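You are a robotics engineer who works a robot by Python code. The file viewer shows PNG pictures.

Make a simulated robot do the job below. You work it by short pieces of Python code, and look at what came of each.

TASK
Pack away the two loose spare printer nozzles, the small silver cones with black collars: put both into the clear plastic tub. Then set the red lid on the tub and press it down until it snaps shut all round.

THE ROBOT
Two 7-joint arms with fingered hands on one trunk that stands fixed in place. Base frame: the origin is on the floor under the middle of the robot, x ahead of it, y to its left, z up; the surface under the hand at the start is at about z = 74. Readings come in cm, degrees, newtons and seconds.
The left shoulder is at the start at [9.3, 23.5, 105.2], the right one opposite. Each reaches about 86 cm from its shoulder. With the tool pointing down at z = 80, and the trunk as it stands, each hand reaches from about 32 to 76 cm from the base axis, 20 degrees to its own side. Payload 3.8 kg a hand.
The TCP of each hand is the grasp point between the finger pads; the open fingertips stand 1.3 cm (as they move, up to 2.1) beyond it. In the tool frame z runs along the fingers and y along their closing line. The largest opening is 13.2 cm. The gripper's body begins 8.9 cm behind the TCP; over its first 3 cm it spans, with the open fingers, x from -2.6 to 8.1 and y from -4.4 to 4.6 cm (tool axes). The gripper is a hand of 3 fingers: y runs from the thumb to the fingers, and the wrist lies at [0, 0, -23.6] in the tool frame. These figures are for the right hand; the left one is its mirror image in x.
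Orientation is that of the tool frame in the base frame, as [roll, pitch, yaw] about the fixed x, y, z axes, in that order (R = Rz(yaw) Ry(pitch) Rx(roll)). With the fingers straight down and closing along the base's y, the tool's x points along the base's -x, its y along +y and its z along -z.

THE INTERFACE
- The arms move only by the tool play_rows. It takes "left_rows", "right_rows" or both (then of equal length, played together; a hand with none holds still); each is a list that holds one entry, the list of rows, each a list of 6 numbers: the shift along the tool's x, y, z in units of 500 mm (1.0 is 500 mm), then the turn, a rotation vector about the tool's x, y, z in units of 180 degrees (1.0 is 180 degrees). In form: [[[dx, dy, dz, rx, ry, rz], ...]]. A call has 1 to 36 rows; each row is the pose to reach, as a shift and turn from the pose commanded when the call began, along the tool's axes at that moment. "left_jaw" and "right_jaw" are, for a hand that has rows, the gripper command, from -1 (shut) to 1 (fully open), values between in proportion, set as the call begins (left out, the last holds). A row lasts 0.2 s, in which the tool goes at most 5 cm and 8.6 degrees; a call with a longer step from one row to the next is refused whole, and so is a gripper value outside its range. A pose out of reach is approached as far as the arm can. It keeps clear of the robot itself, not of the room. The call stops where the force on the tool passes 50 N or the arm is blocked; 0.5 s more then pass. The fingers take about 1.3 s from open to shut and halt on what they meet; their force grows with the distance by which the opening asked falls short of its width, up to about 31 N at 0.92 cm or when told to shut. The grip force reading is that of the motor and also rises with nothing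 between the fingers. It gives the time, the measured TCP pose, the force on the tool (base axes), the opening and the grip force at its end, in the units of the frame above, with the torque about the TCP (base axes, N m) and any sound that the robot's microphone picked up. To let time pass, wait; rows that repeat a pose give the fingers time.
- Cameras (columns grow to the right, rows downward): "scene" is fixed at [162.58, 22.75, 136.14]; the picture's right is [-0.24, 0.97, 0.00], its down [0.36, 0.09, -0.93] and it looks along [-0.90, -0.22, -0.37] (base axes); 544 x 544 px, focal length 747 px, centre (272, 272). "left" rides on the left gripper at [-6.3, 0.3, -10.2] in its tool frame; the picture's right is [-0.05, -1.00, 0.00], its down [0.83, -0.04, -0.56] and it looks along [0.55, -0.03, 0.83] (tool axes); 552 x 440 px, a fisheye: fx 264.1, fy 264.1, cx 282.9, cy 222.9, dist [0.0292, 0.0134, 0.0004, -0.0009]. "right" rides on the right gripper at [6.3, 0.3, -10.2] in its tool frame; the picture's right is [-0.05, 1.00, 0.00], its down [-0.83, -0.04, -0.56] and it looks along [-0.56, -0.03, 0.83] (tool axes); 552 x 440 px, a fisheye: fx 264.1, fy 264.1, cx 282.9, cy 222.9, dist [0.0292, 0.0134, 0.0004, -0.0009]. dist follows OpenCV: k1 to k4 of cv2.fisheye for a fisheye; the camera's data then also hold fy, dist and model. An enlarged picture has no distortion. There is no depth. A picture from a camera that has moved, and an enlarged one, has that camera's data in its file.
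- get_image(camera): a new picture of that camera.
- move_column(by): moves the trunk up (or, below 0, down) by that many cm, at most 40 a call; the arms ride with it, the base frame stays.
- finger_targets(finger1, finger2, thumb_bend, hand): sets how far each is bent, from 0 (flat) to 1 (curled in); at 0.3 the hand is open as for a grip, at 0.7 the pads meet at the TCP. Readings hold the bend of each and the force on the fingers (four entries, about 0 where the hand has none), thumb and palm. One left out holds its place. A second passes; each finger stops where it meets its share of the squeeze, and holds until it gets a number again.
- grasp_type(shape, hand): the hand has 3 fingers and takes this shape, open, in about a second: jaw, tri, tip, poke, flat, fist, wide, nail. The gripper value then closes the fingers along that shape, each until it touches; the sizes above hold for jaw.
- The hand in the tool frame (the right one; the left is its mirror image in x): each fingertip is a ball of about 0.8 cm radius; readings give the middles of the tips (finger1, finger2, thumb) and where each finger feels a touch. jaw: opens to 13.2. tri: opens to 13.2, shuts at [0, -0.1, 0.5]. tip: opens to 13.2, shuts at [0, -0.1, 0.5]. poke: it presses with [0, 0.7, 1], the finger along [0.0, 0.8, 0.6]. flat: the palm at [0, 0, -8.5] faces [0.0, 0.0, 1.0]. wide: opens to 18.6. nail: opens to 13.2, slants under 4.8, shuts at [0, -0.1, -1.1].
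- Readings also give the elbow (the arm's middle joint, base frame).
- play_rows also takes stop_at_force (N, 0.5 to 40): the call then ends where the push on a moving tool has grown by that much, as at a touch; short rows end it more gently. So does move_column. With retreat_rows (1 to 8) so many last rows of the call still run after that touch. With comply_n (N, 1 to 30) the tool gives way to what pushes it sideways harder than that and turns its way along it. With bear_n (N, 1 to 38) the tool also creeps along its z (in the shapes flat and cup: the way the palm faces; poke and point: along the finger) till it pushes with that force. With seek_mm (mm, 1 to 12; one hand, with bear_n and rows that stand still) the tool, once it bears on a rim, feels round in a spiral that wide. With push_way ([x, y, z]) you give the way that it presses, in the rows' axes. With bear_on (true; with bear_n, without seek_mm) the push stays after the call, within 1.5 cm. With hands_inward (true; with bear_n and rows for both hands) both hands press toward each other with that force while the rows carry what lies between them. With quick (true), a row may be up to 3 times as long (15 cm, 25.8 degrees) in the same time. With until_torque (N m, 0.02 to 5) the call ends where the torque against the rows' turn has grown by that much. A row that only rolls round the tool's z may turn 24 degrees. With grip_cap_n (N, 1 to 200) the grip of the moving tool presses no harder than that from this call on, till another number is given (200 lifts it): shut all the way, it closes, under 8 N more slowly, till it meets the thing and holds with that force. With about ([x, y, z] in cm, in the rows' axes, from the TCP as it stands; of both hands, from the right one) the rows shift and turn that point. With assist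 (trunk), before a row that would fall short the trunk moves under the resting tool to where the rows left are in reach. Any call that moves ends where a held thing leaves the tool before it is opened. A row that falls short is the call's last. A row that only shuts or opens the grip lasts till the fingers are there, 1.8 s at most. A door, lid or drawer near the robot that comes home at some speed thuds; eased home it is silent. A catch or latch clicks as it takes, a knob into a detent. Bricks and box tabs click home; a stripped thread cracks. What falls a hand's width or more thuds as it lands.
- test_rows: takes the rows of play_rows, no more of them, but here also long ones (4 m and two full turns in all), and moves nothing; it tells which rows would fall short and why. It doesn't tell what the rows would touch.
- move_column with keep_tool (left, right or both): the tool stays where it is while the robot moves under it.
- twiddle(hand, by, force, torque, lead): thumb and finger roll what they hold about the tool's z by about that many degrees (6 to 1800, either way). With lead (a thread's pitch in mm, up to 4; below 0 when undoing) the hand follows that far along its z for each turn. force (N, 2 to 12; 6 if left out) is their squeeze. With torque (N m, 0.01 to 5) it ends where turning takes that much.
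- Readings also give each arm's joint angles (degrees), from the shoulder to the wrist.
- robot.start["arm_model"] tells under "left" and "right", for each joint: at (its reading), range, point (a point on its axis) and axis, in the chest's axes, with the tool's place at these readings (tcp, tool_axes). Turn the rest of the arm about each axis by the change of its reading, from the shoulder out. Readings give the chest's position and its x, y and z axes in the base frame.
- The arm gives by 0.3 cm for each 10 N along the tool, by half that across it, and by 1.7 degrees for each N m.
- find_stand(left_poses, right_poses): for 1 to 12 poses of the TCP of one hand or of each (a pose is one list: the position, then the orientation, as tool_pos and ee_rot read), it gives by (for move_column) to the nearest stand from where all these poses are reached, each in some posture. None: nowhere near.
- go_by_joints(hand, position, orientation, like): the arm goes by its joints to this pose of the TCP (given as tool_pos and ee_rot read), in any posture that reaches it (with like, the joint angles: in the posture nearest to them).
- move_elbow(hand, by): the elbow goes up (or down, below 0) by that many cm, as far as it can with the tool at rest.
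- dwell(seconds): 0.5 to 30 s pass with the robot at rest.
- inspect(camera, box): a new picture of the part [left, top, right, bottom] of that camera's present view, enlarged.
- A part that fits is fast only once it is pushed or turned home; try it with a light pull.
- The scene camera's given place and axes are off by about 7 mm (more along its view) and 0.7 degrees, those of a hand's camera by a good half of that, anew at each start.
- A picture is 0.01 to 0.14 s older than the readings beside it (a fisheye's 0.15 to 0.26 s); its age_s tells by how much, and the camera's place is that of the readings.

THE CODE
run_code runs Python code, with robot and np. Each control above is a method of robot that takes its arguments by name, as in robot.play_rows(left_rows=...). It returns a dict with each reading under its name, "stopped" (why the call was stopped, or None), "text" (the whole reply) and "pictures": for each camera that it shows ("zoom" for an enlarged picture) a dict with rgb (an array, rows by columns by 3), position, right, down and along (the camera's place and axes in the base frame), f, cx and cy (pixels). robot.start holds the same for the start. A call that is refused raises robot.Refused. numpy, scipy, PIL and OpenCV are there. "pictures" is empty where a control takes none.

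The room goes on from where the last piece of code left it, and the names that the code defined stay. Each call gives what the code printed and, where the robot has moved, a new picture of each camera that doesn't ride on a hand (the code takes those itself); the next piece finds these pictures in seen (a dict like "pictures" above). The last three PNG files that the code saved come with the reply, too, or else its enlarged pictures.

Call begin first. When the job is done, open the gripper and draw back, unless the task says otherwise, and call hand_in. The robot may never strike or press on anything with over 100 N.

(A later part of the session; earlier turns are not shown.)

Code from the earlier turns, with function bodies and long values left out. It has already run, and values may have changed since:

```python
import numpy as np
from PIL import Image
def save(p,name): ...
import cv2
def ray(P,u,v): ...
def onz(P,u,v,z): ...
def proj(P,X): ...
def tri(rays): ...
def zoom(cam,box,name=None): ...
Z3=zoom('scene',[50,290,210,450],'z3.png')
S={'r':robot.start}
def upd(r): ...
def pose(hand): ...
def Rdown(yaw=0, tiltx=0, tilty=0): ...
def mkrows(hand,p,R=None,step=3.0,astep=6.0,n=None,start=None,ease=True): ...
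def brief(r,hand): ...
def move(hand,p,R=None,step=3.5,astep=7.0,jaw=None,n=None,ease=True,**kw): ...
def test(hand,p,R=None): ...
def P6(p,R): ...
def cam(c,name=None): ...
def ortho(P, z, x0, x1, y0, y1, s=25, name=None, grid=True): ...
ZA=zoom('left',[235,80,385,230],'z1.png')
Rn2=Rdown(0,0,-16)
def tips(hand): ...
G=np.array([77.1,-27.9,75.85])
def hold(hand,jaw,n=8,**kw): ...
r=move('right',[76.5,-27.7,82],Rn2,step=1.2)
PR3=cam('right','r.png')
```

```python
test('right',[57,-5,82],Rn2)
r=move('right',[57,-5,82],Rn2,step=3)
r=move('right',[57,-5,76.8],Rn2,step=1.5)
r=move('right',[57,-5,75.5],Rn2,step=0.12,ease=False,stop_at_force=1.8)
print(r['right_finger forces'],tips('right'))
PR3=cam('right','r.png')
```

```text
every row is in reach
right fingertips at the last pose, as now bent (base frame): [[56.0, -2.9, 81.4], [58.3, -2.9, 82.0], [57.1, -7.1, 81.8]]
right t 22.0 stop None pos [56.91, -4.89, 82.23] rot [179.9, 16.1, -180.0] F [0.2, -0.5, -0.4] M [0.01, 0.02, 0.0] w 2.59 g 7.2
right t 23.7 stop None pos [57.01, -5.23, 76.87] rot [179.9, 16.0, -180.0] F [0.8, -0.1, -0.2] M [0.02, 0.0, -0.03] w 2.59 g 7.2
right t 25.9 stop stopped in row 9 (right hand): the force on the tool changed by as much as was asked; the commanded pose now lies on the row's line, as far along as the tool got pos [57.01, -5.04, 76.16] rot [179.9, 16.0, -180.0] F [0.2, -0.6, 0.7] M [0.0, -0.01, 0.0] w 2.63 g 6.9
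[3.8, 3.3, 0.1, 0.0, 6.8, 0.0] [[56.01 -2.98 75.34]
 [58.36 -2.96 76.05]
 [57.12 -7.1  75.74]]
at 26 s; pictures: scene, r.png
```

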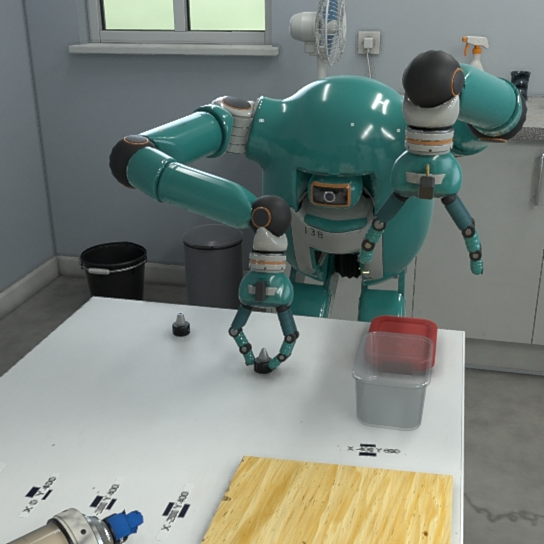

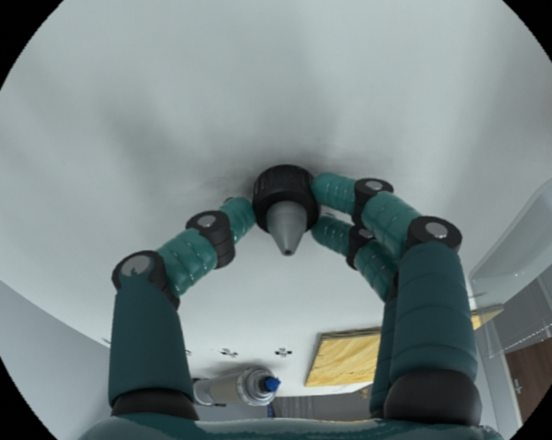

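```python
r=hold('right',-0.1,n=6)
r=move('right',[56,-5,86],Rn2,step=2)
PR3=cam('right'); print('N2 tip', )
ZN=zoom('right',[230,80,330,180],'z1.png')
r=move('right',[47,-23,85],Rdown(),step=3,jaw=0.0)
upd(robot.dwell(seconds=0.5))
PR4=cam('right','r.png')
```

```text
right t 28.2 stop None pos [57.02, -5.04, 76.14] rot [179.9, 16.0, -180.0] F [0.2, 0.6, 0.2] M [0.0, -0.01, 0.01] w 5.91 g 0.1
right t 30.2 stop None pos [55.95, -4.99, 85.97] rot [-179.7, 16.0, -179.9] F [-1.2, -0.1, 0.0] M [-0.02, -0.02, 0.01] w 5.92 g 0.0
N2 tip
right t 32.7 stop None pos [47.1, -22.88, 85.02] rot [179.9, 0.1, 180.0] F [-0.2, -0.5, -0.1] M [-0.03, 0.01, -0.02] w 6.55 g 0.0
at 33 s; pictures: scene, z1.png, r.png
```

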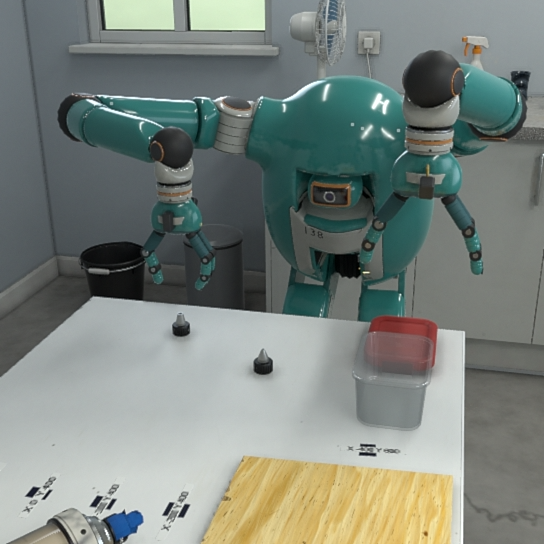

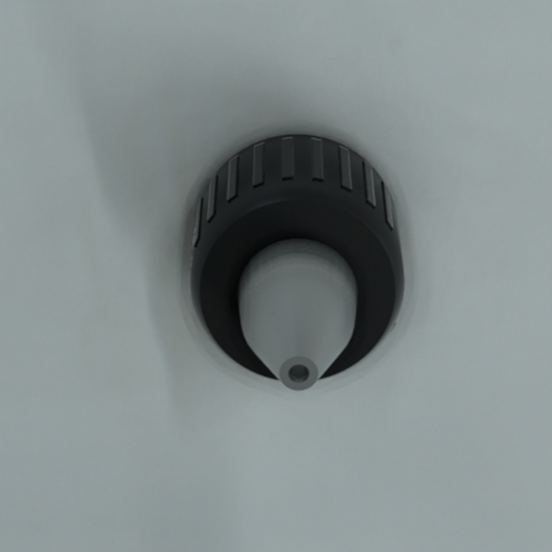

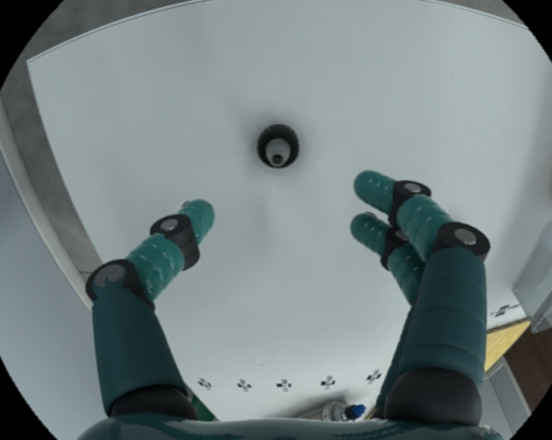

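```python
N2=onz(ZN,298,373,78.25); print('N2',N2)
ZN=zoom('right',[240,110,316,186],'z1.png')
print(onz(PR4,277.5,160,78.0), tri([ray(PR4,277.5,160),ray(Z3,443,79)]))
```

```text
N2 [57.26 -4.86 78.25]
[ 47.18 -23.16  78.  ] (array([ 47.02, -23.01,  78.32]), [0.1428659612921827, 0.14286596129218015])
at 33 s; pictures: z1.png
```

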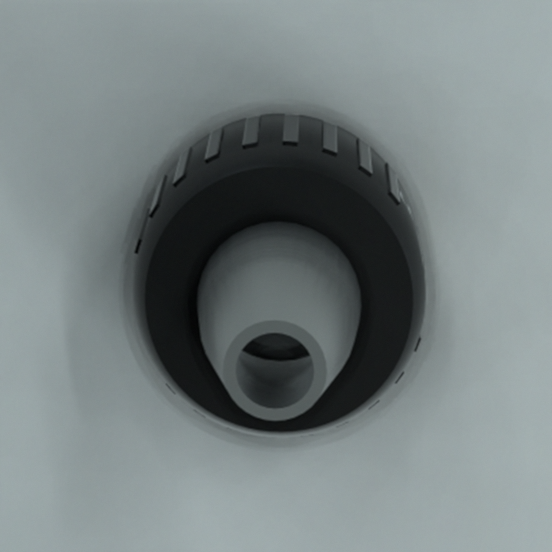

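```python
print(onz(ZN,275,370,78.3), onz(ZN,279,300,76.1))
r=move('right',[47.05,-23.05,77.5],Rdown(),step=2)
r=move('right',[47.05,-23.05,75.75],Rdown(),step=0.5,stop_at_force=3)
r=hold('right',-1,n=10,grip_cap_n=7)
print(r['right_finger forces'],tips('right'))
r=move('right',[47.05,-23.05,81],Rdown(),step=1.2)
PR4=cam('right','r.png')
```

```text
[ 47.03 -23.14  78.3 ] [ 47.03 -23.13  76.1 ]
right t 34.7 stop None pos [46.96, -23.21, 77.27] rot [180.0, 0.0, 179.9] F [0.8, -0.3, -0.3] M [0.02, 0.01, 0.01] w 6.55 g 0.0
right t 36.2 stop None pos [47.05, -22.96, 75.94] rot [179.9, 0.1, 179.9] F [0.4, 0.6, -0.3] M [0.0, -0.03, 0.03] w 6.55 g 0.0
right t 39.8 stop None pos [47.06, -22.96, 75.95] rot [180.0, 0.1, 180.0] F [-0.9, 0.8, 0.5] M [0.01, 0.0, 0.04] w 2.57 g 7.1
[3.9, 2.9, 0.0, 0.0, 6.4, 0.1] [[ 45.82 -20.98  75.45]
 [ 48.24 -21.13  75.43]
 [ 47.07 -25.3   75.55]]
right t 41.7 stop None pos [47.16, -23.17, 81.16] rot [-179.8, -0.2, 180.0] F [0.4, 0.2, 2.2] M [-0.02, 0.06, 0.0] w 2.54 g 7.2
at 42 s; pictures: scene, r.png
```

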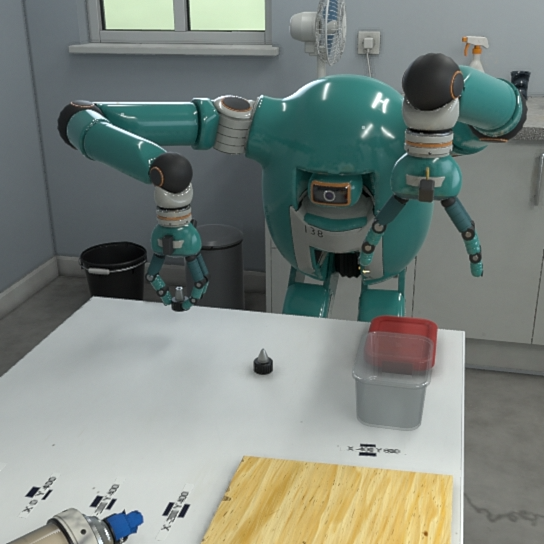

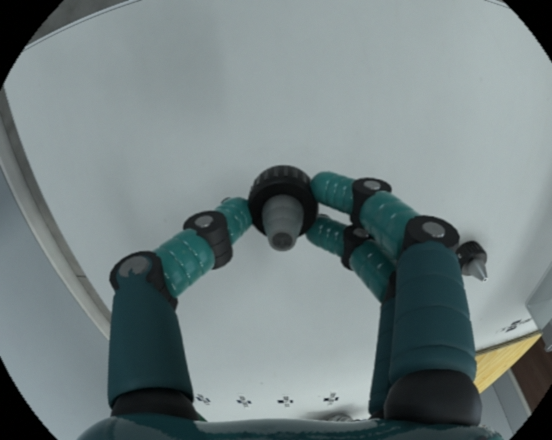

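```python
r=move('right',[45,-6,81],Rdown(),step=3)
r=move('right',[45,-6,76.7],Rdown(),step=1.5)
r=move('right',[45,-6,75.4],Rdown(),step=0.12,ease=False,stop_at_force=2.0)
print(tips('right'))
if abs(r['right_tool_pos'][2]-75.95)<0.3:
    r=hold('right',-0.1,n=6)
    r=move('right',[45,-6,86],Rdown(),step=2)
    upd(robot.dwell(seconds=0.5))
    PR4=cam('right','r.png')
    ZN=zoom('right',[240,100,316,176],'z1.png')
    r=move('right',[48,-34,95],Rdown(),step=3.5)
```

```text
right t 43.9 stop None pos [45.04, -5.85, 80.98] rot [179.6, 0.1, 180.0] F [0.4, 0.2, 0.4] M [-0.01, -0.01, 0.01] w 2.57 g 7.0
right t 45.4 stop None pos [44.86, -6.25, 76.45] rot [-179.8, 0.0, -179.9] F [0.5, -0.6, -0.1] M [0.03, 0.02, -0.02] w 2.57 g 7.1
right t 47.9 stop stopped in row 10 (right hand): the force on the tool changed by as much as was asked; the commanded pose now lies on the row's line, as far along as the tool got pos [44.94, -5.88, 75.83] rot [-179.8, 0.0, 180.0] F [1.3, 1.3, 1.0] M [-0.03, 0.02, -0.01] w 2.59 g 7.4
[[43.7  -3.9  75.32]
 [46.12 -4.05 75.3 ]
 [44.96 -8.07 75.38]]
right t 50.2 stop None pos [44.85, -5.87, 75.8] rot [-179.9, 0.0, 180.0] F [-1.2, -0.2, -0.8] M [0.04, -0.02, -0.01] w 5.81 g 0.1
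right t 52.2 stop None pos [45.2, -5.91, 85.96] rot [-179.9, 0.1, 180.0] F [0.6, 0.7, 0.5] M [-0.03, -0.01, 0.01] w 5.81 g 0.1
right t 55.8 stop None pos [47.98, -34.38, 94.87] rot [179.9, -0.2, -179.9] F [-0.5, 0.6, 1.4] M [0.01, 0.03, -0.02] w 5.84 g 0.1
at 56 s; pictures: scene, r.png, z1.png
```

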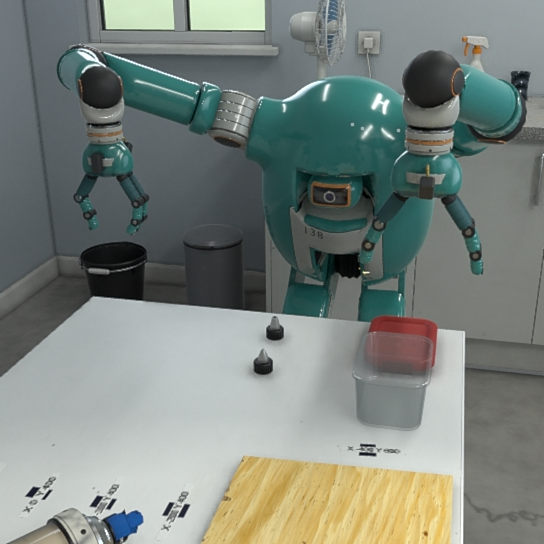

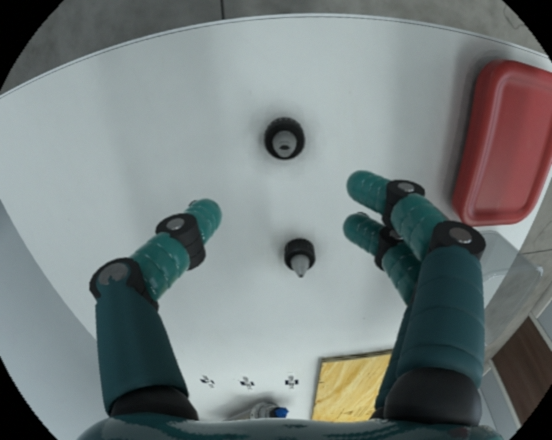

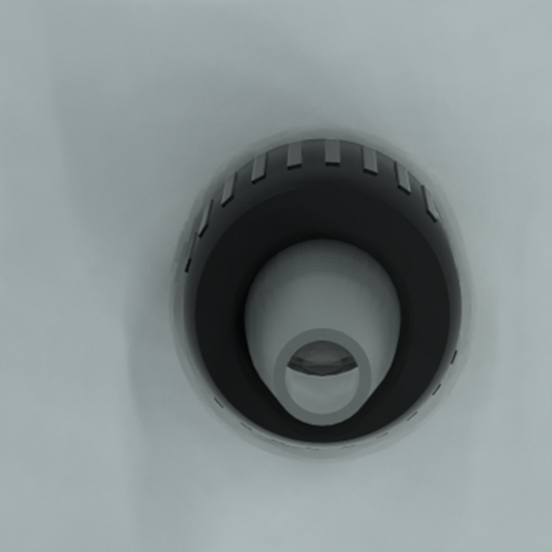

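```python
N1=onz(ZN,322,377,78.3); print('N1',N1)
r=upd(robot.grasp_type(shape='tri',hand='left')); print(r['left_joint angles'])
test('left',[57.2,-4.9,86],Rdown(-90))
test('left',[57.2,-4.9,86],Rdown(90))
test('left',[57.2,-4.9,76],Rdown(-90))
test('left',[45,-6,76],Rdown(-90))
```

```text
N1 [44.84 -5.86 78.3 ]
[129.4, 44.6, -72.6, 39.6, -86.3, 106.5, -65.2]
every row is in reach
left fingertips at the last pose, as now bent (base frame): [[64.6, -6.0, 85.5], [64.6, -3.6, 85.5], [49.7, -4.8, 85.6]]
every row is in reach
left fingertips at the last pose, as now bent (base frame): [[49.8, -3.6, 85.5], [49.8, -6.0, 85.5], [64.7, -4.8, 85.6]]
every row is in reach
left fingertips at the last pose, as now bent (base frame): [[64.6, -6.0, 75.5], [64.6, -3.6, 75.5], [49.7, -4.8, 75.6]]
every row is in reach
left fingertips at the last pose, as now bent (base frame): [[52.4, -7.1, 75.5], [52.4, -4.7, 75.5], [37.5, -5.9, 75.5]]
at 57 s; pictures: scene
```

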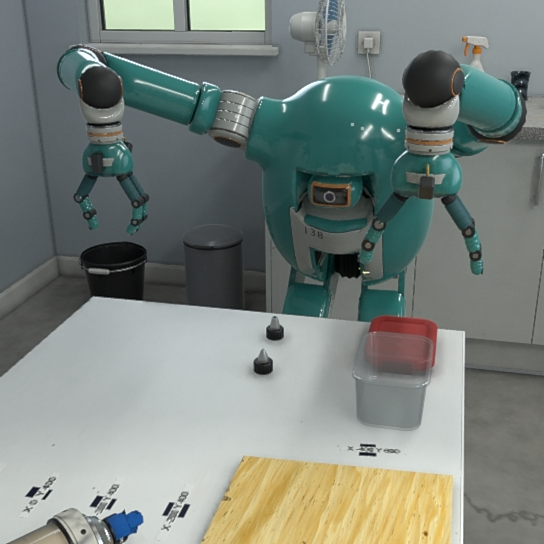

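```python
R90=Rdown(90)
r=move('left',[57.25,-4.9,91],R90,jaw=0.0)
r=move('left',[57.25,-4.9,85],R90,step=2)
r=upd(robot.dwell(seconds=0.5)); print(r['left_joint angles'])
PL3=cam('left','l.png')
ZN=zoom('left',[240,100,330,190],'z1.png')
print(proj(ZN,N2))
```

```text
left t 60.9 stop None pos [57.44, -4.9, 90.92] rot [-179.8, 0.0, -90.0] F [-0.1, 1.2, -0.7] M [0.0, 0.03, -0.05] w 6.62 g 0.0
left t 62.3 stop None pos [56.98, -4.77, 84.96] rot [179.8, 0.0, -90.0] F [-0.5, -0.4, -0.2] M [-0.01, 0.01, 0.01] w 6.62 g 0.1
[121.5, 27.0, -76.2, 64.9, -86.0, 91.0, 64.3]
[[275.58 392.55]]
at 63 s; pictures: scene, l.png, z1.png
```

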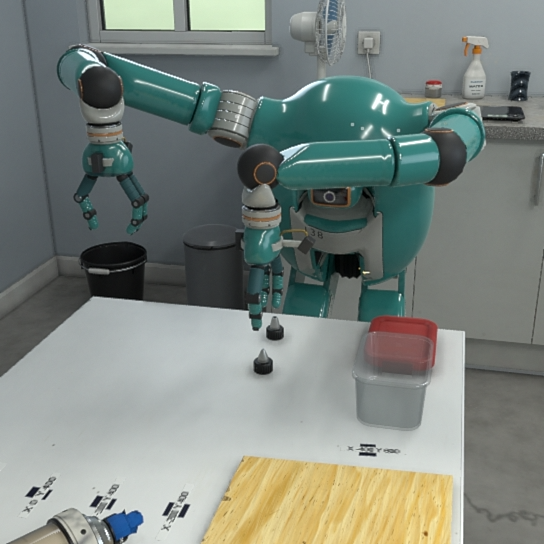

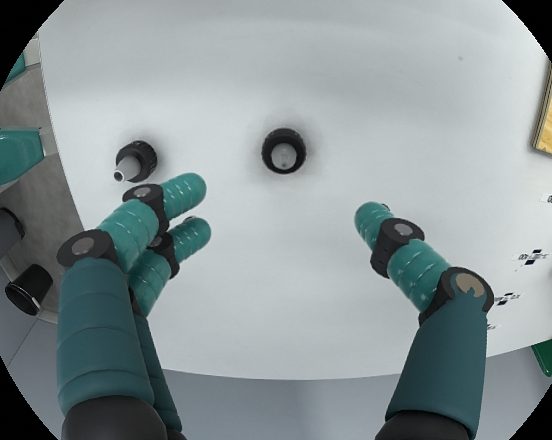

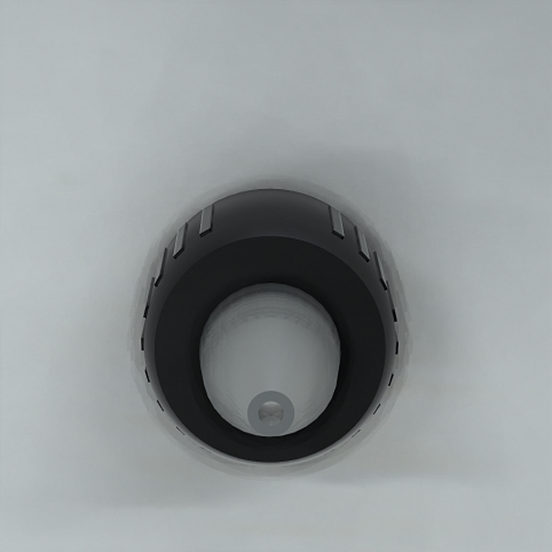

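```python
N2l=onz(ZN,271,413,78.25); print(N2l, onz(PL3,118,176,78.3))
g=(N2l+N2)/2
r=move('left',[g[0],g[1],77.5],R90,step=2)
r=move('left',[g[0],g[1],75.7],R90,step=0.5,stop_at_force=3)
PL4=cam('left','l0.png'); 
r=hold('left',-1,n=10,grip_cap_n=7)
print(r['left_finger forces'],tips('left'))
zgrip=r['left_tool_pos'][2]
r=move('left',[g[0],g[1],81],R90,step=1.2)
PL4=cam('left','l.png')
```

```text
[57.21 -5.12 78.25] [44.2  -6.11 78.3 ]
left t 64.4 stop None pos [57.28, -4.98, 77.65] rot [179.8, -0.1, -90.0] F [0.5, -0.1, -0.5] M [-0.03, -0.02, 0.01] w 6.62 g 0.0
left t 65.9 stop None pos [57.26, -4.95, 75.51] rot [-179.7, 0.1, -90.1] F [0.5, -0.9, 0.0] M [0.03, -0.03, -0.01] w 6.62 g 0.1
left t 69.7 stop None pos [57.24, -4.95, 75.52] rot [-179.7, 0.1, -90.1] F [0.7, 0.2, -0.1] M [-0.02, 0.02, 0.0] w 2.42 g 6.6
[3.1, 4.2, 0.0, 0.0, 7.3, 0.1] [[55.06 -3.8  74.94]
 [55.06 -6.17 75.04]
 [59.28 -4.93 75.16]]
left t 71.4 stop None pos [57.39, -5.16, 81.12] rot [179.8, -0.1, -90.0] F [0.2, 0.3, -0.5] M [0.01, 0.01, -0.02] w 2.42 g 7.3
at 71 s; pictures: scene, l0.png, l.png
```

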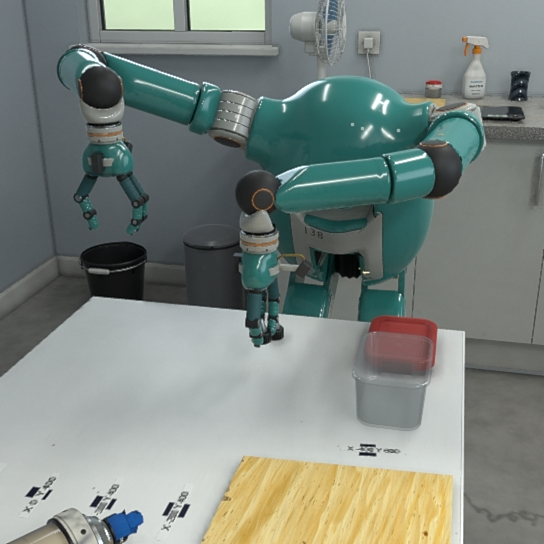

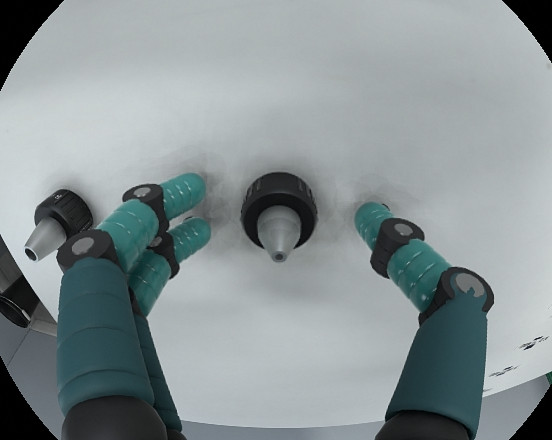

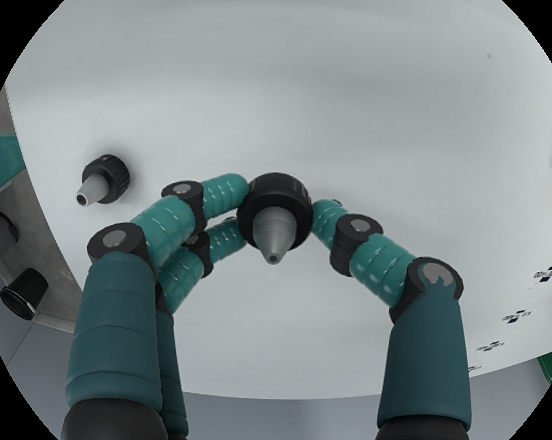

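```python
print([onz(ZA,*p,74.4)[:2] for p in [(130,300),(345,260),(230,423),(250,88)]])
print([onz(ZA,*p,83)[:2] for p in [(99,250),(428,260),(230,524),(260,80)]])
r=move('left',[58,-3,89],R90,step=2.5)
r=move('left',[63.4,15.1,89],R90,step=3)
r=upd(robot.dwell(seconds=0.5)); brief(r,'left')
PL5=cam('left','l.png')
ortho(PL5,83,52,74,8,26,s=30,name='o.png');
```

```text
[array([61.29, 21.44]), array([63.46, 12.5 ]), array([55.66, 16.62]), array([69.64, 17.13])]
[array([65.76, 22.18]), array([65.99, 11.75]), array([55.65, 17.12]), array([70.76, 17.63])]
left t 72.9 stop None pos [58.17, -2.96, 88.95] rot [-179.8, 0.0, -90.1] F [-0.4, 0.4, 0.6] M [-0.01, 0.01, 0.02] w 2.42 g 6.5
left t 75.4 stop None pos [62.92, 15.15, 89.05] rot [-179.8, 0.0, -90.1] F [0.2, -0.7, -0.1] M [-0.04, 0.0, -0.01] w 2.39 g 7.4
left t 75.9 stop None pos [62.93, 15.16, 89.03] rot [-179.8, 0.0, -90.1] F [0.2, 0.0, -0.3] M [0.0, 0.0, 0.0] w 2.39 g 6.9
at 76 s; pictures: scene, l.png, o.png
```

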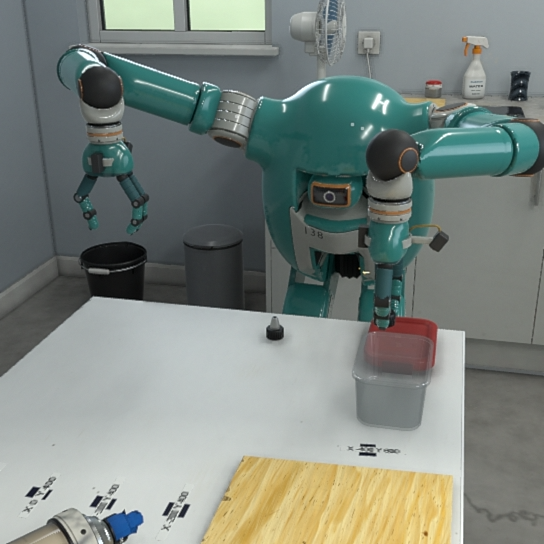

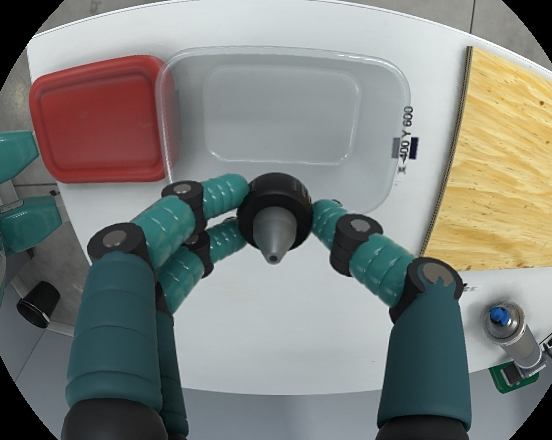

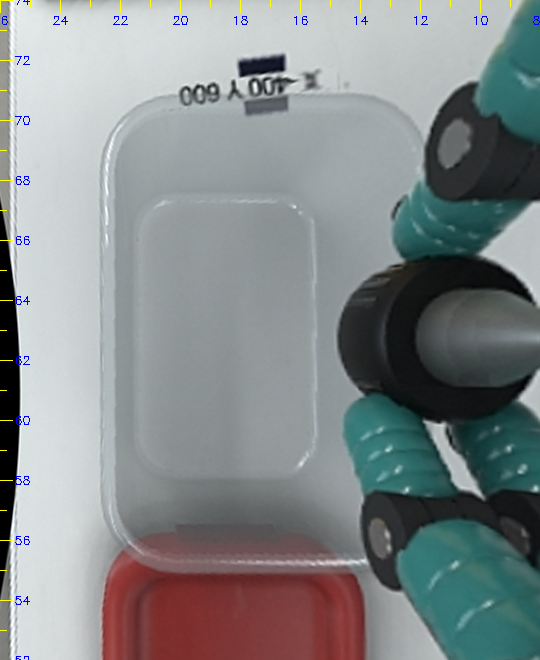

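```python
r=move('left',[63.3,15.25,84],R90,step=1.5)
r=move('left',[63.3,15.25,80],R90,step=0.5,ease=False,stop_at_force=2.5)
if not r['stopped']:
    r=move('left',[63.3,15.25,76.8],R90,step=0.5,ease=False,stop_at_force=2.5)
print(r['left_finger forces'])
PL5=cam('left','l.png')
ZH=zoom('scene',[330,290,470,440],'z3.png')
```

```text
left t 77.5 stop None pos [63.29, 15.38, 84.05] rot [179.8, -0.1, -90.0] F [0.5, 0.7, -0.9] M [0.0, 0.01, 0.02] w 2.39 g 7.1
left t 79.7 stop None pos [63.43, 15.06, 79.97] rot [179.8, -0.1, -90.0] F [-0.5, 0.3, 0.3] M [-0.01, -0.02, -0.04] w 2.39 g 6.7
left t 81.6 stop None pos [63.16, 15.42, 76.64] rot [-179.9, 0.3, -89.6] F [0.1, -0.1, -0.4] M [0.01, -0.01, 0.04] w 2.4 g 7.4
[2.9, 4.6, 0.0, 0.0, 7.1, 0.0]
at 82 s; pictures: scene, l.png, z3.png
```

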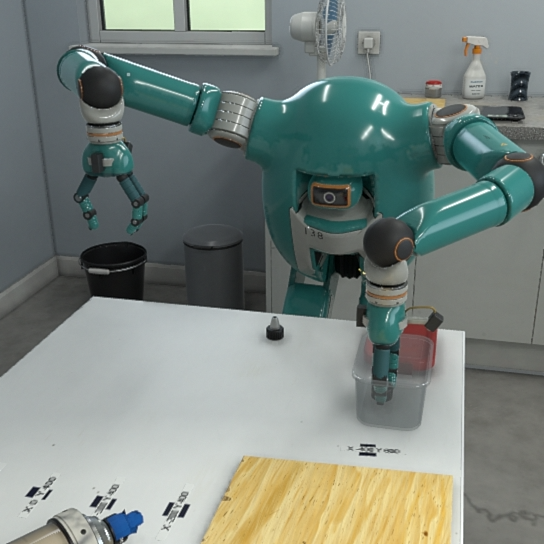

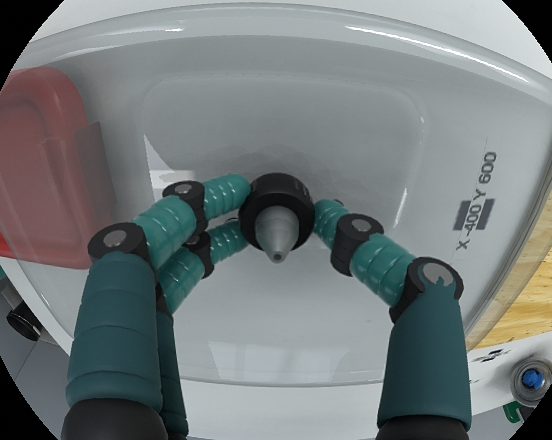

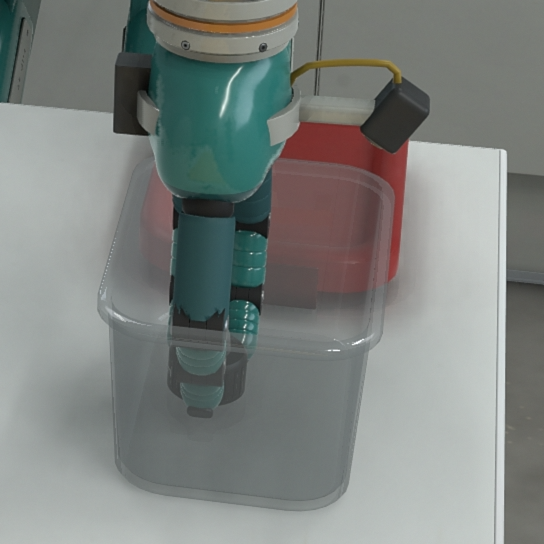

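```python
p,_=pose('left')
r=move('left',[p[0],p[1]-0.15,75.3],R90,step=0.12,ease=False,stop_at_force=1.8)
print(r['left_finger forces'],tips('left'))
if r['stopped'] and r['left_tool_pos'][2]<76.25:
    r=hold('left',-0.38,n=6)
    print(r['left_finger forces'])
    p,_=pose('left')
    r=move('left',[p[0],p[1],80],R90,step=0.6,stop_at_force=3)
PL5=cam('left','l.png')
```

```text
left t 84.3 stop stopped in row 11 (left hand): the force on the tool changed by as much as was asked; the commanded pose now lies on the row's line, as far along as the tool got pos [63.25, 15.29, 76.01] rot [-179.9, 0.1, -90.0] F [-0.2, 0.2, 0.3] M [0.0, -0.03, 0.01] w 2.47 g 6.5
[4.1, 4.2, 0.0, 0.1, 7.5, 0.0] [[61.13 16.53 75.55]
 [61.04 14.09 75.49]
 [65.31 15.26 75.63]]
left t 86.4 stop None pos [63.26, 15.28, 75.99] rot [-180.0, 0.1, -90.0] F [-0.9, -0.3, 1.0] M [0.03, -0.02, -0.03] w 3.96 g 0.1
[0.0, 0.0, 0.0, 0.0, 0.0, 0.1]
left t 89.0 stop None pos [63.19, 15.35, 79.91] rot [-179.9, 0.0, -90.0] F [0.9, -0.4, -0.1] M [0.02, 0.0, -0.01] w 3.96 g 0.0
at 89 s; pictures: scene, l.png
```

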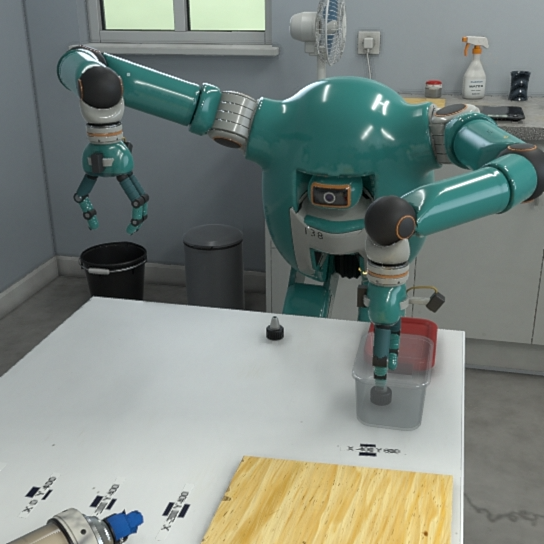

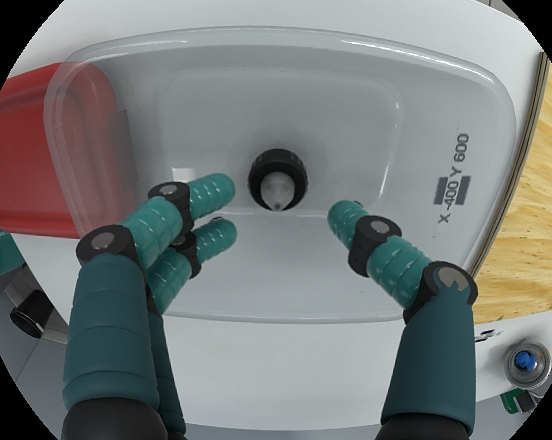

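```python
print('in tub',onz(PL5,277,207,78.65))
r=move('left',[63.2,15.35,89],R90,step=1.5)
r=move('left',[44.8,-6,89],R90,step=3.5,jaw=0.0)
r=move('left',[44.8,-6,83],R90,step=2)
r=upd(robot.dwell(seconds=0.5)); print(r['left_joint angles'])
PL3=cam('left','l.png')
ZN=zoom('left',[240,110,330,200],'z1.png')
print(proj(ZN,N1))
```

```text
in tub [63.08 14.86 78.65]
left t 91.2 stop None pos [63.21, 15.35, 88.94] rot [-179.9, 0.0, -90.0] F [0.0, 0.5, 0.0] M [-0.02, -0.03, -0.01] w 3.96 g 0.0
left t 94.3 stop None pos [44.92, -6.05, 89.24] rot [-179.9, 0.1, -90.0] F [-0.1, -0.9, 0.7] M [-0.03, -0.03, -0.01] w 6.59 g 0.0
left t 95.8 stop None pos [44.65, -6.08, 82.89] rot [179.7, 0.1, -90.0] F [0.1, -0.6, 0.2] M [0.03, 0.03, -0.02] w 6.59 g 0.0
[120.8, 32.1, -77.7, 95.6, -85.7, 87.5, 89.6]
[[275.6 386.9]]
at 96 s; pictures: scene, l.png, z1.png
```

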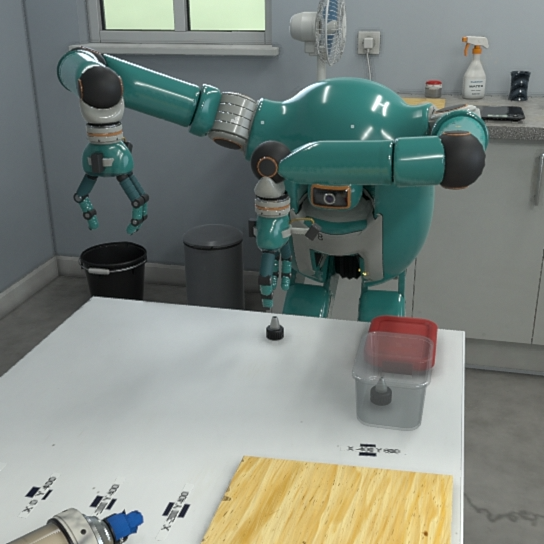

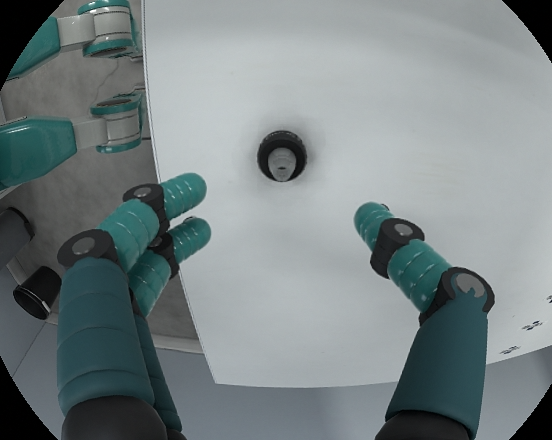

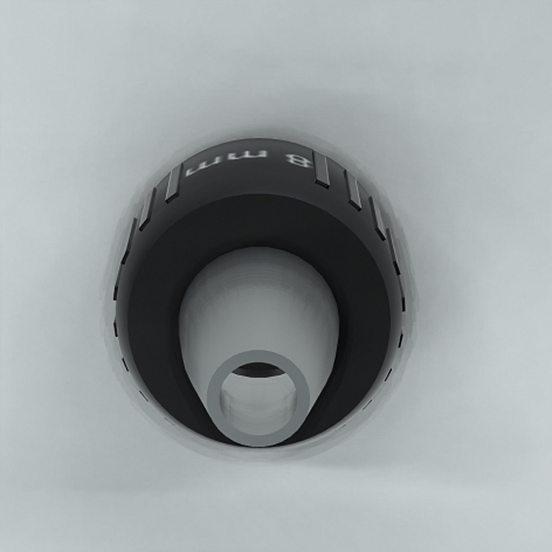

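```python
N1l=onz(ZN,258,398,78.3); print(N1l)
g=(N1l+N1)/2
r=move('left',[g[0],g[1],77.5],R90,step=2)
r=move('left',[g[0],g[1],75.7],R90,step=0.5,stop_at_force=3)
r=hold('left',-1,n=10,grip_cap_n=7)
print(r['left_finger forces'],tips('left'))
zgrip=r['left_tool_pos'][2]
r=move('left',[g[0],g[1],89],R90,step=2)
PL4=cam('left','l0.png')
if r['left_width']>2:
    r=move('left',[63.3,18.95,89],R90,step=3)
    r=move('left',[63.3,18.95,85],R90,step=1.5)
    upd(robot.dwell(seconds=0.5))
PL5=cam('left','l.png')
```

```text
[44.66 -6.   78.3 ]
left t 97.7 stop None pos [44.73, -5.78, 77.47] rot [-180.0, 0.2, -90.0] F [-0.7, 0.4, 0.6] M [-0.02, 0.0, -0.02] w 6.59 g 0.1
left t 99.2 stop None pos [44.76, -5.95, 75.56] rot [-179.9, -0.5, -90.1] F [0.1, -0.7, -0.1] M [0.03, -0.01, 0.02] w 6.59 g 0.0
left t 103.0 stop None pos [44.79, -5.93, 75.56] rot [-179.9, -0.5, -90.1] F [0.8, 1.1, -0.3] M [0.01, -0.02, -0.01] w 2.6 g 7.6
[3.3, 2.6, 0.0, 0.0, 5.8, 0.0] [[42.73 -4.7  75.1 ]
 [42.72 -7.09 75.1 ]
 [46.85 -5.92 75.12]]
left t 105.7 stop None pos [44.74, -6.22, 89.1] rot [180.0, 0.0, -89.9] F [-0.8, -0.3, -0.7] M [0.01, -0.02, 0.01] w 2.6 g 7.1
left t 109.2 stop None pos [63.24, 19.12, 89.24] rot [180.0, -0.1, -89.9] F [1.4, -0.4, -0.3] M [0.0, -0.02, -0.02] w 2.61 g 7.4
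left t 110.6 stop None pos [63.42, 19.13, 84.9] rot [180.0, 0.0, -90.0] F [0.1, -0.5, -0.1] M [-0.03, -0.01, 0.05] w 2.61 g 7.4
at 111 s; pictures: scene, l0.png, l.png
```

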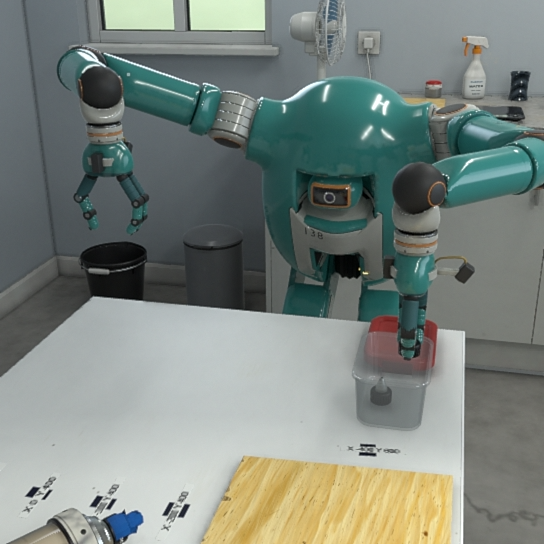

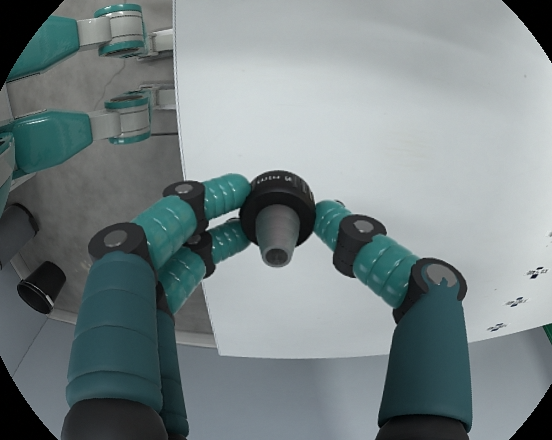

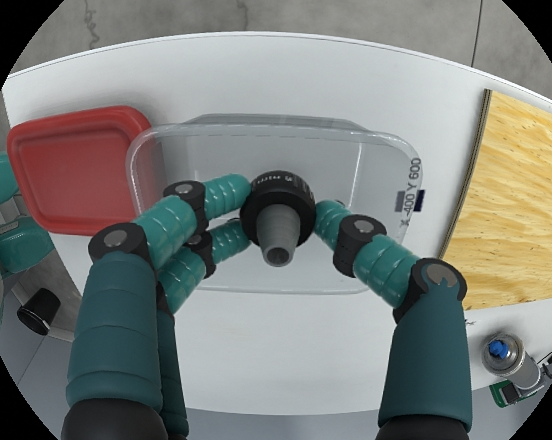

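```python
r=move('left',[63.35,19.05,80],R90,step=0.5,ease=False,stop_at_force=2.5)
if not r['stopped']:
    r=move('left',[63.35,19.05,76.8],R90,step=0.4,ease=False,stop_at_force=2.5)
if not r['stopped']:
    p,_=pose('left')
    r=move('left',[p[0],p[1],75.3],R90,step=0.12,ease=False,stop_at_force=1.8)
print(r['left_finger forces'],tips('left'))
PL5=cam('left','l0.png')
if r['stopped'] and r['left_tool_pos'][2]<76.25:
    r=hold('left',-0.38,n=6)
    print(r['left_finger forces'])
    p,_=pose('left')
    r=move('left',[p[0],p[1],80],R90,step=0.6,stop_at_force=3)
PL5=cam('left','l.png')
```

```text
left t 113.6 stop None pos [63.14, 18.92, 80.04] rot [180.0, 0.0, -89.9] F [0.8, 0.7, -0.6] M [0.01, 0.01, -0.02] w 2.61 g 6.6
left t 115.9 stop None pos [63.54, 19.06, 76.74] rot [180.0, 0.0, -89.9] F [0.3, -0.3, 0.2] M [0.0, 0.02, 0.02] w 2.61 g 7.6
left t 118.0 stop stopped in row 8 (left hand): the force on the tool changed by as much as was asked; the commanded pose now lies on the row's line, as far along as the tool got pos [63.55, 19.0, 76.15] rot [180.0, 0.0, -90.0] F [0.1, -0.3, -0.8] M [0.02, 0.0, 0.0] w 2.65 g 7.0
[3.4, 3.4, 0.1, 0.0, 6.6, 0.1] [[61.49 20.23 75.7 ]
 [61.57 17.78 75.67]
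 [65.61 19.02 75.71]]
left t 120.2 stop None pos [63.56, 18.99, 76.14] rot [180.0, 0.0, -90.0] F [0.6, 0.0, 0.0] M [0.01, 0.03, 0.01] w 4.02 g 0.1
[0.1, 0.0, 0.0, 0.0, 0.1, 0.0]
left t 122.6 stop None pos [63.51, 19.14, 79.94] rot [180.0, 0.0, -89.9] F [-0.5, 0.1, -0.5] M [-0.01, -0.02, 0.0] w 4.02 g 0.0
at 123 s; pictures: scene, l0.png, l.png
```

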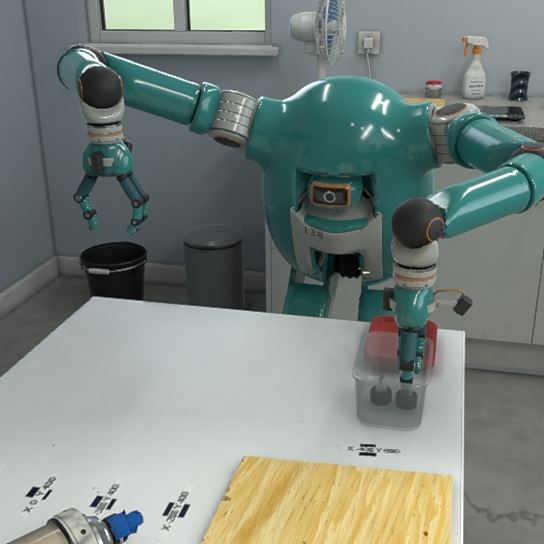

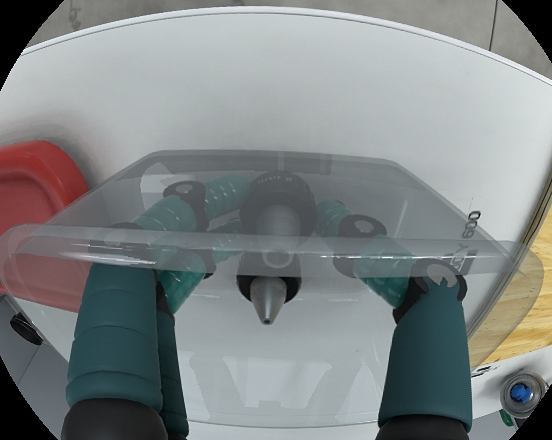

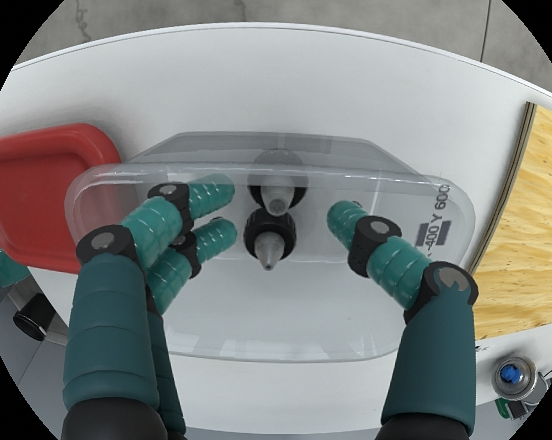

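```python
r=move('left',[63.5,19.1,91],R90,step=1.5)
R0=Rdown()
r=move('left',[63,17,93],R0,step=3)
r=upd(robot.grasp_type(shape='wide',hand='left')); print(r['left_fingertips'],r['left_width'])
r=hold('left',1,n=3)
print(r['left_fingertips'])
PT1=cam('left','l0.png'); poseT1=pose('left')
ZT1=zoom('left',[150,0,420,270],'z1.png')
```

```text
left t 125.5 stop None pos [63.52, 18.92, 91.02] rot [180.0, 0.0, -89.9] F [-0.4, 0.5, 0.0] M [-0.04, 0.02, -0.02] w 4.02 g 0.0
left t 129.6 stop None pos [63.0, 17.16, 93.0] rot [179.7, 0.3, 179.8] F [0.7, -0.9, 0.0] M [0.02, -0.01, -0.04] w 4.02 g 0.0
[[-1.21, 9.98, -1.07], [1.17, 10.03, -1.04], [0.04, -9.65, -1.16]] 15.25
left t 131.2 stop None pos [63.0, 17.15, 92.99] rot [179.7, 0.2, 179.8] F [0.1, -0.5, 0.6] M [-0.02, 0.01, 0.0] w 18.54 g 0.0
[[-1.2, 10.22, -1.26], [1.18, 10.14, -1.18], [-0.09, -10.14, -1.59]]
at 131 s; pictures: scene, l0.png, z1.png
```

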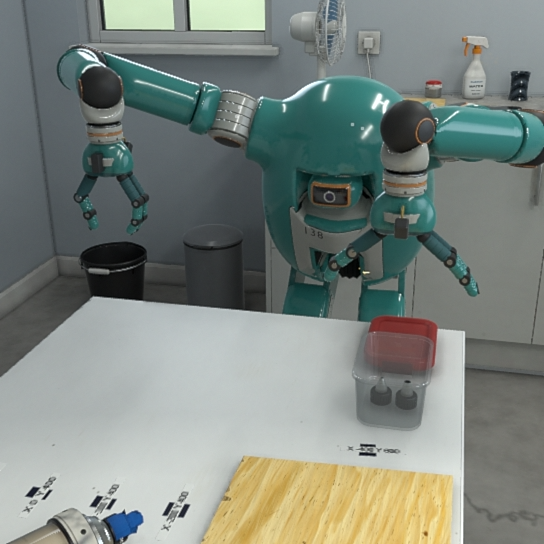

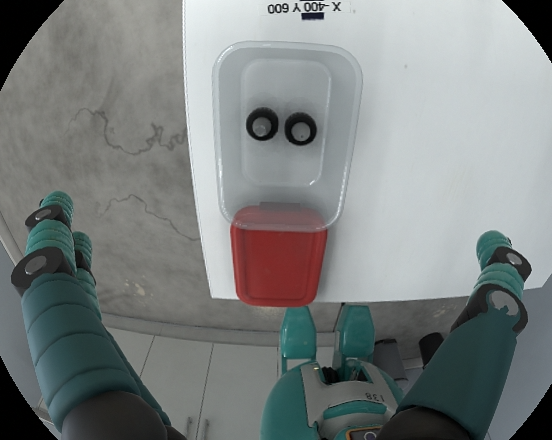

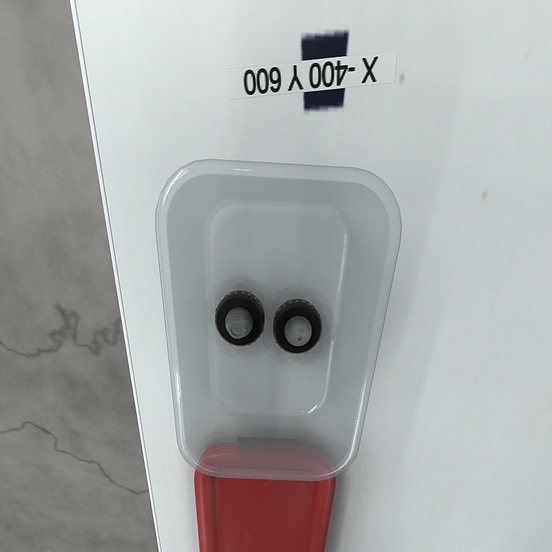

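```python
Rs=Rdown(90,50,0)
print(S['r']['right_joint angles'])
test('right',[54,-10,92],Rs)
test('right',[54,-6,82],Rs)
ortho(PT1,83,52,74,8,26,s=36,name='o.png');
```

```text
[148.0, 93.8, -109.8, 105.5, -68.7, 88.5, 127.1]
every row is in reach
right fingertips at the last pose, as now bent (base frame): [[50.4, -10.3, 90.7], [50.4, -8.8, 92.6], [58.0, -9.7, 91.8]]
every row is in reach
right fingertips at the last pose, as now bent (base frame): [[50.4, -6.3, 80.7], [50.4, -4.8, 82.6], [58.0, -5.7, 81.8]]
at 131 s; pictures: scene, o.png
```

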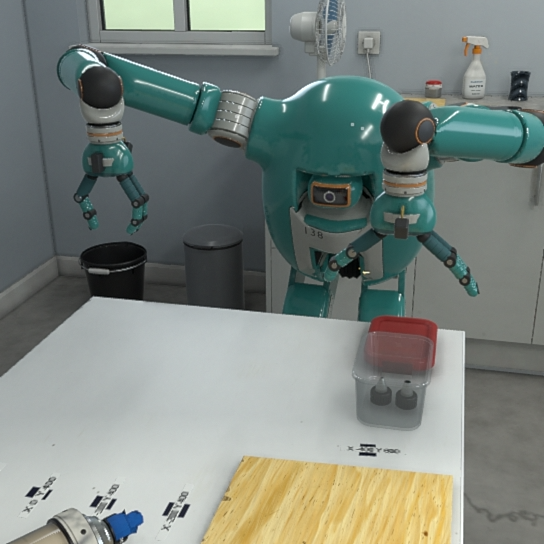

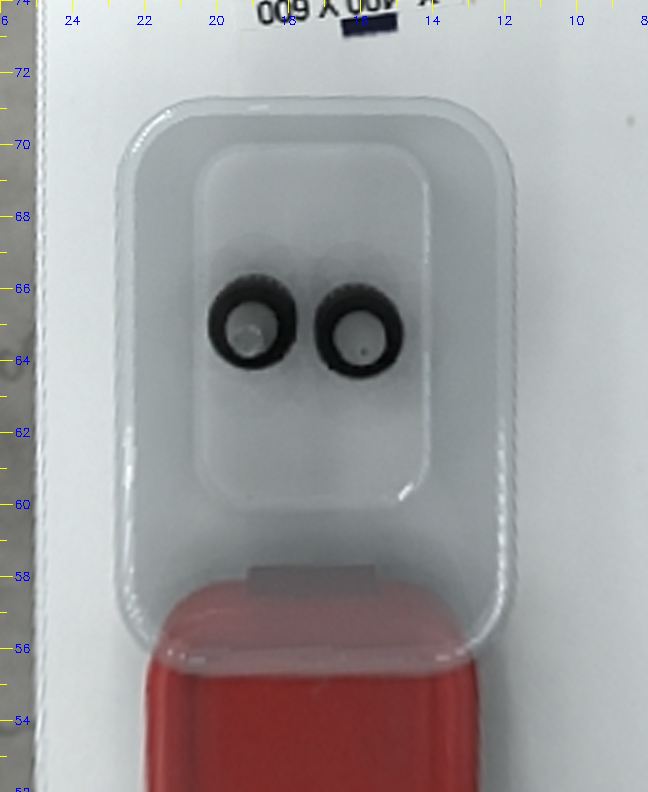

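```python
r=move('right',[54,-12,92],Rs,jaw=1)
r=move('right',[54,-6,81.5],Rs,step=2)
r=upd(robot.dwell(seconds=0.5))
PR5=cam('right','r.png'); print(PR5['position'])
uv=proj(PR5,[[36,11,74],[54,11,78],[55,11,84],[72,11,74]]); print(uv)
```

```text
right t 136.0 stop None pos [53.98, -11.88, 92.18] rot [-180.0, 50.3, -90.2] F [0.5, 0.5, -0.3] M [-0.01, 0.01, 0.03] w 13.02 g 0.2
right t 138.4 stop None pos [53.98, -6.15, 81.24] rot [180.0, 49.8, -89.7] F [-0.6, -0.3, 0.1] M [-0.01, -0.03, -0.03] w 13.02 g 0.1
[ 53.82 -18.09  83.09]
[[428.97 170.61]
 [286.66 206.9 ]
 [279.81 261.25]
 [142.91 183.49]]
at 139 s; pictures: scene, r.png
```

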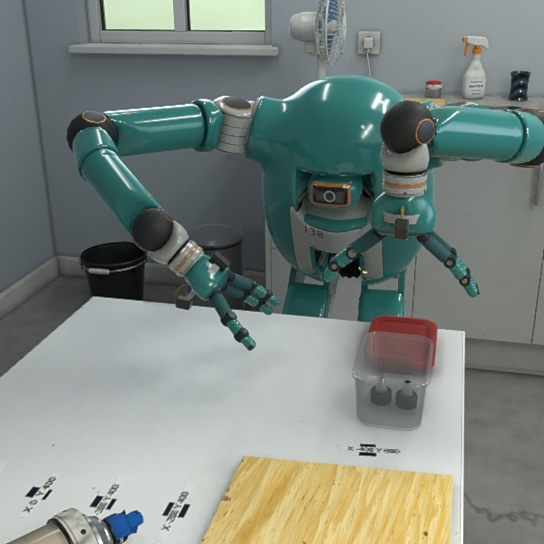

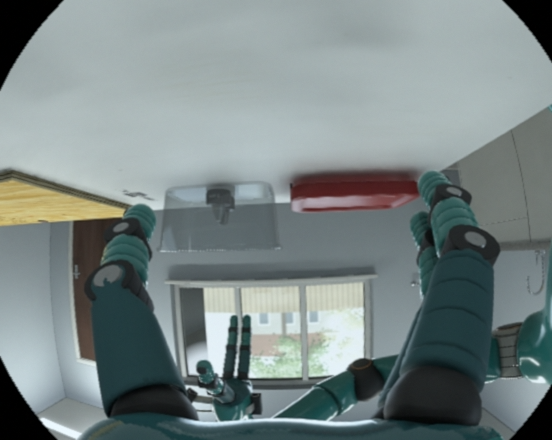

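```python
def side(P,y,x0,x1,z0,z1,s=40,name=None):
    H=int((z1-z0)*s);W=int((x1-x0)*s)
    zs=z1-(np.arange(H)+.5)/s; xs=x0+(np.arange(W)+.5)/s
    Z,X=np.meshgrid(zs,xs,indexing='ij')
    uv=proj(P,np.stack([X.ravel(),np.full(X.size,y),Z.ravel()],1)).reshape(H,W,2).astype(np.float32)
    im=cv2.remap(np.ascontiguousarray(P['rgb']).astype(np.uint8),uv[...,0],uv[...,1],cv2.INTER_CUBIC)
    for x in range(int(np.ceil(x0)),int(x1)+1):
        u=int((x-x0)*s); cv2.line(im,(u,0),(u,10),(255,255,0),1); cv2.putText(im,str(x),(u-8,22),0,0.35,(0,0,255),1)
    for z in range(int(np.ceil(z0)),int(z1)+1):
        v=int((z1-z)*s); cv2.line(im,(0,v),(10,v),(255,255,0),1); cv2.putText(im,str(z),(12,v+4),0,0.35,(0,0,255),1)
    if name: Image.fromarray(im).save(name)
    return im
Za=zoom('right',[280,120,430,270]); Zb=zoom('right',[145,140,295,290])
side(Za,11.0,35,56,72,82,s=45,name='z1.png'); side(Zb,11.5,53,74,72,86,s=45,name='z2.png');
```

```text
at 139 s; pictures: z1.png, z2.png
```

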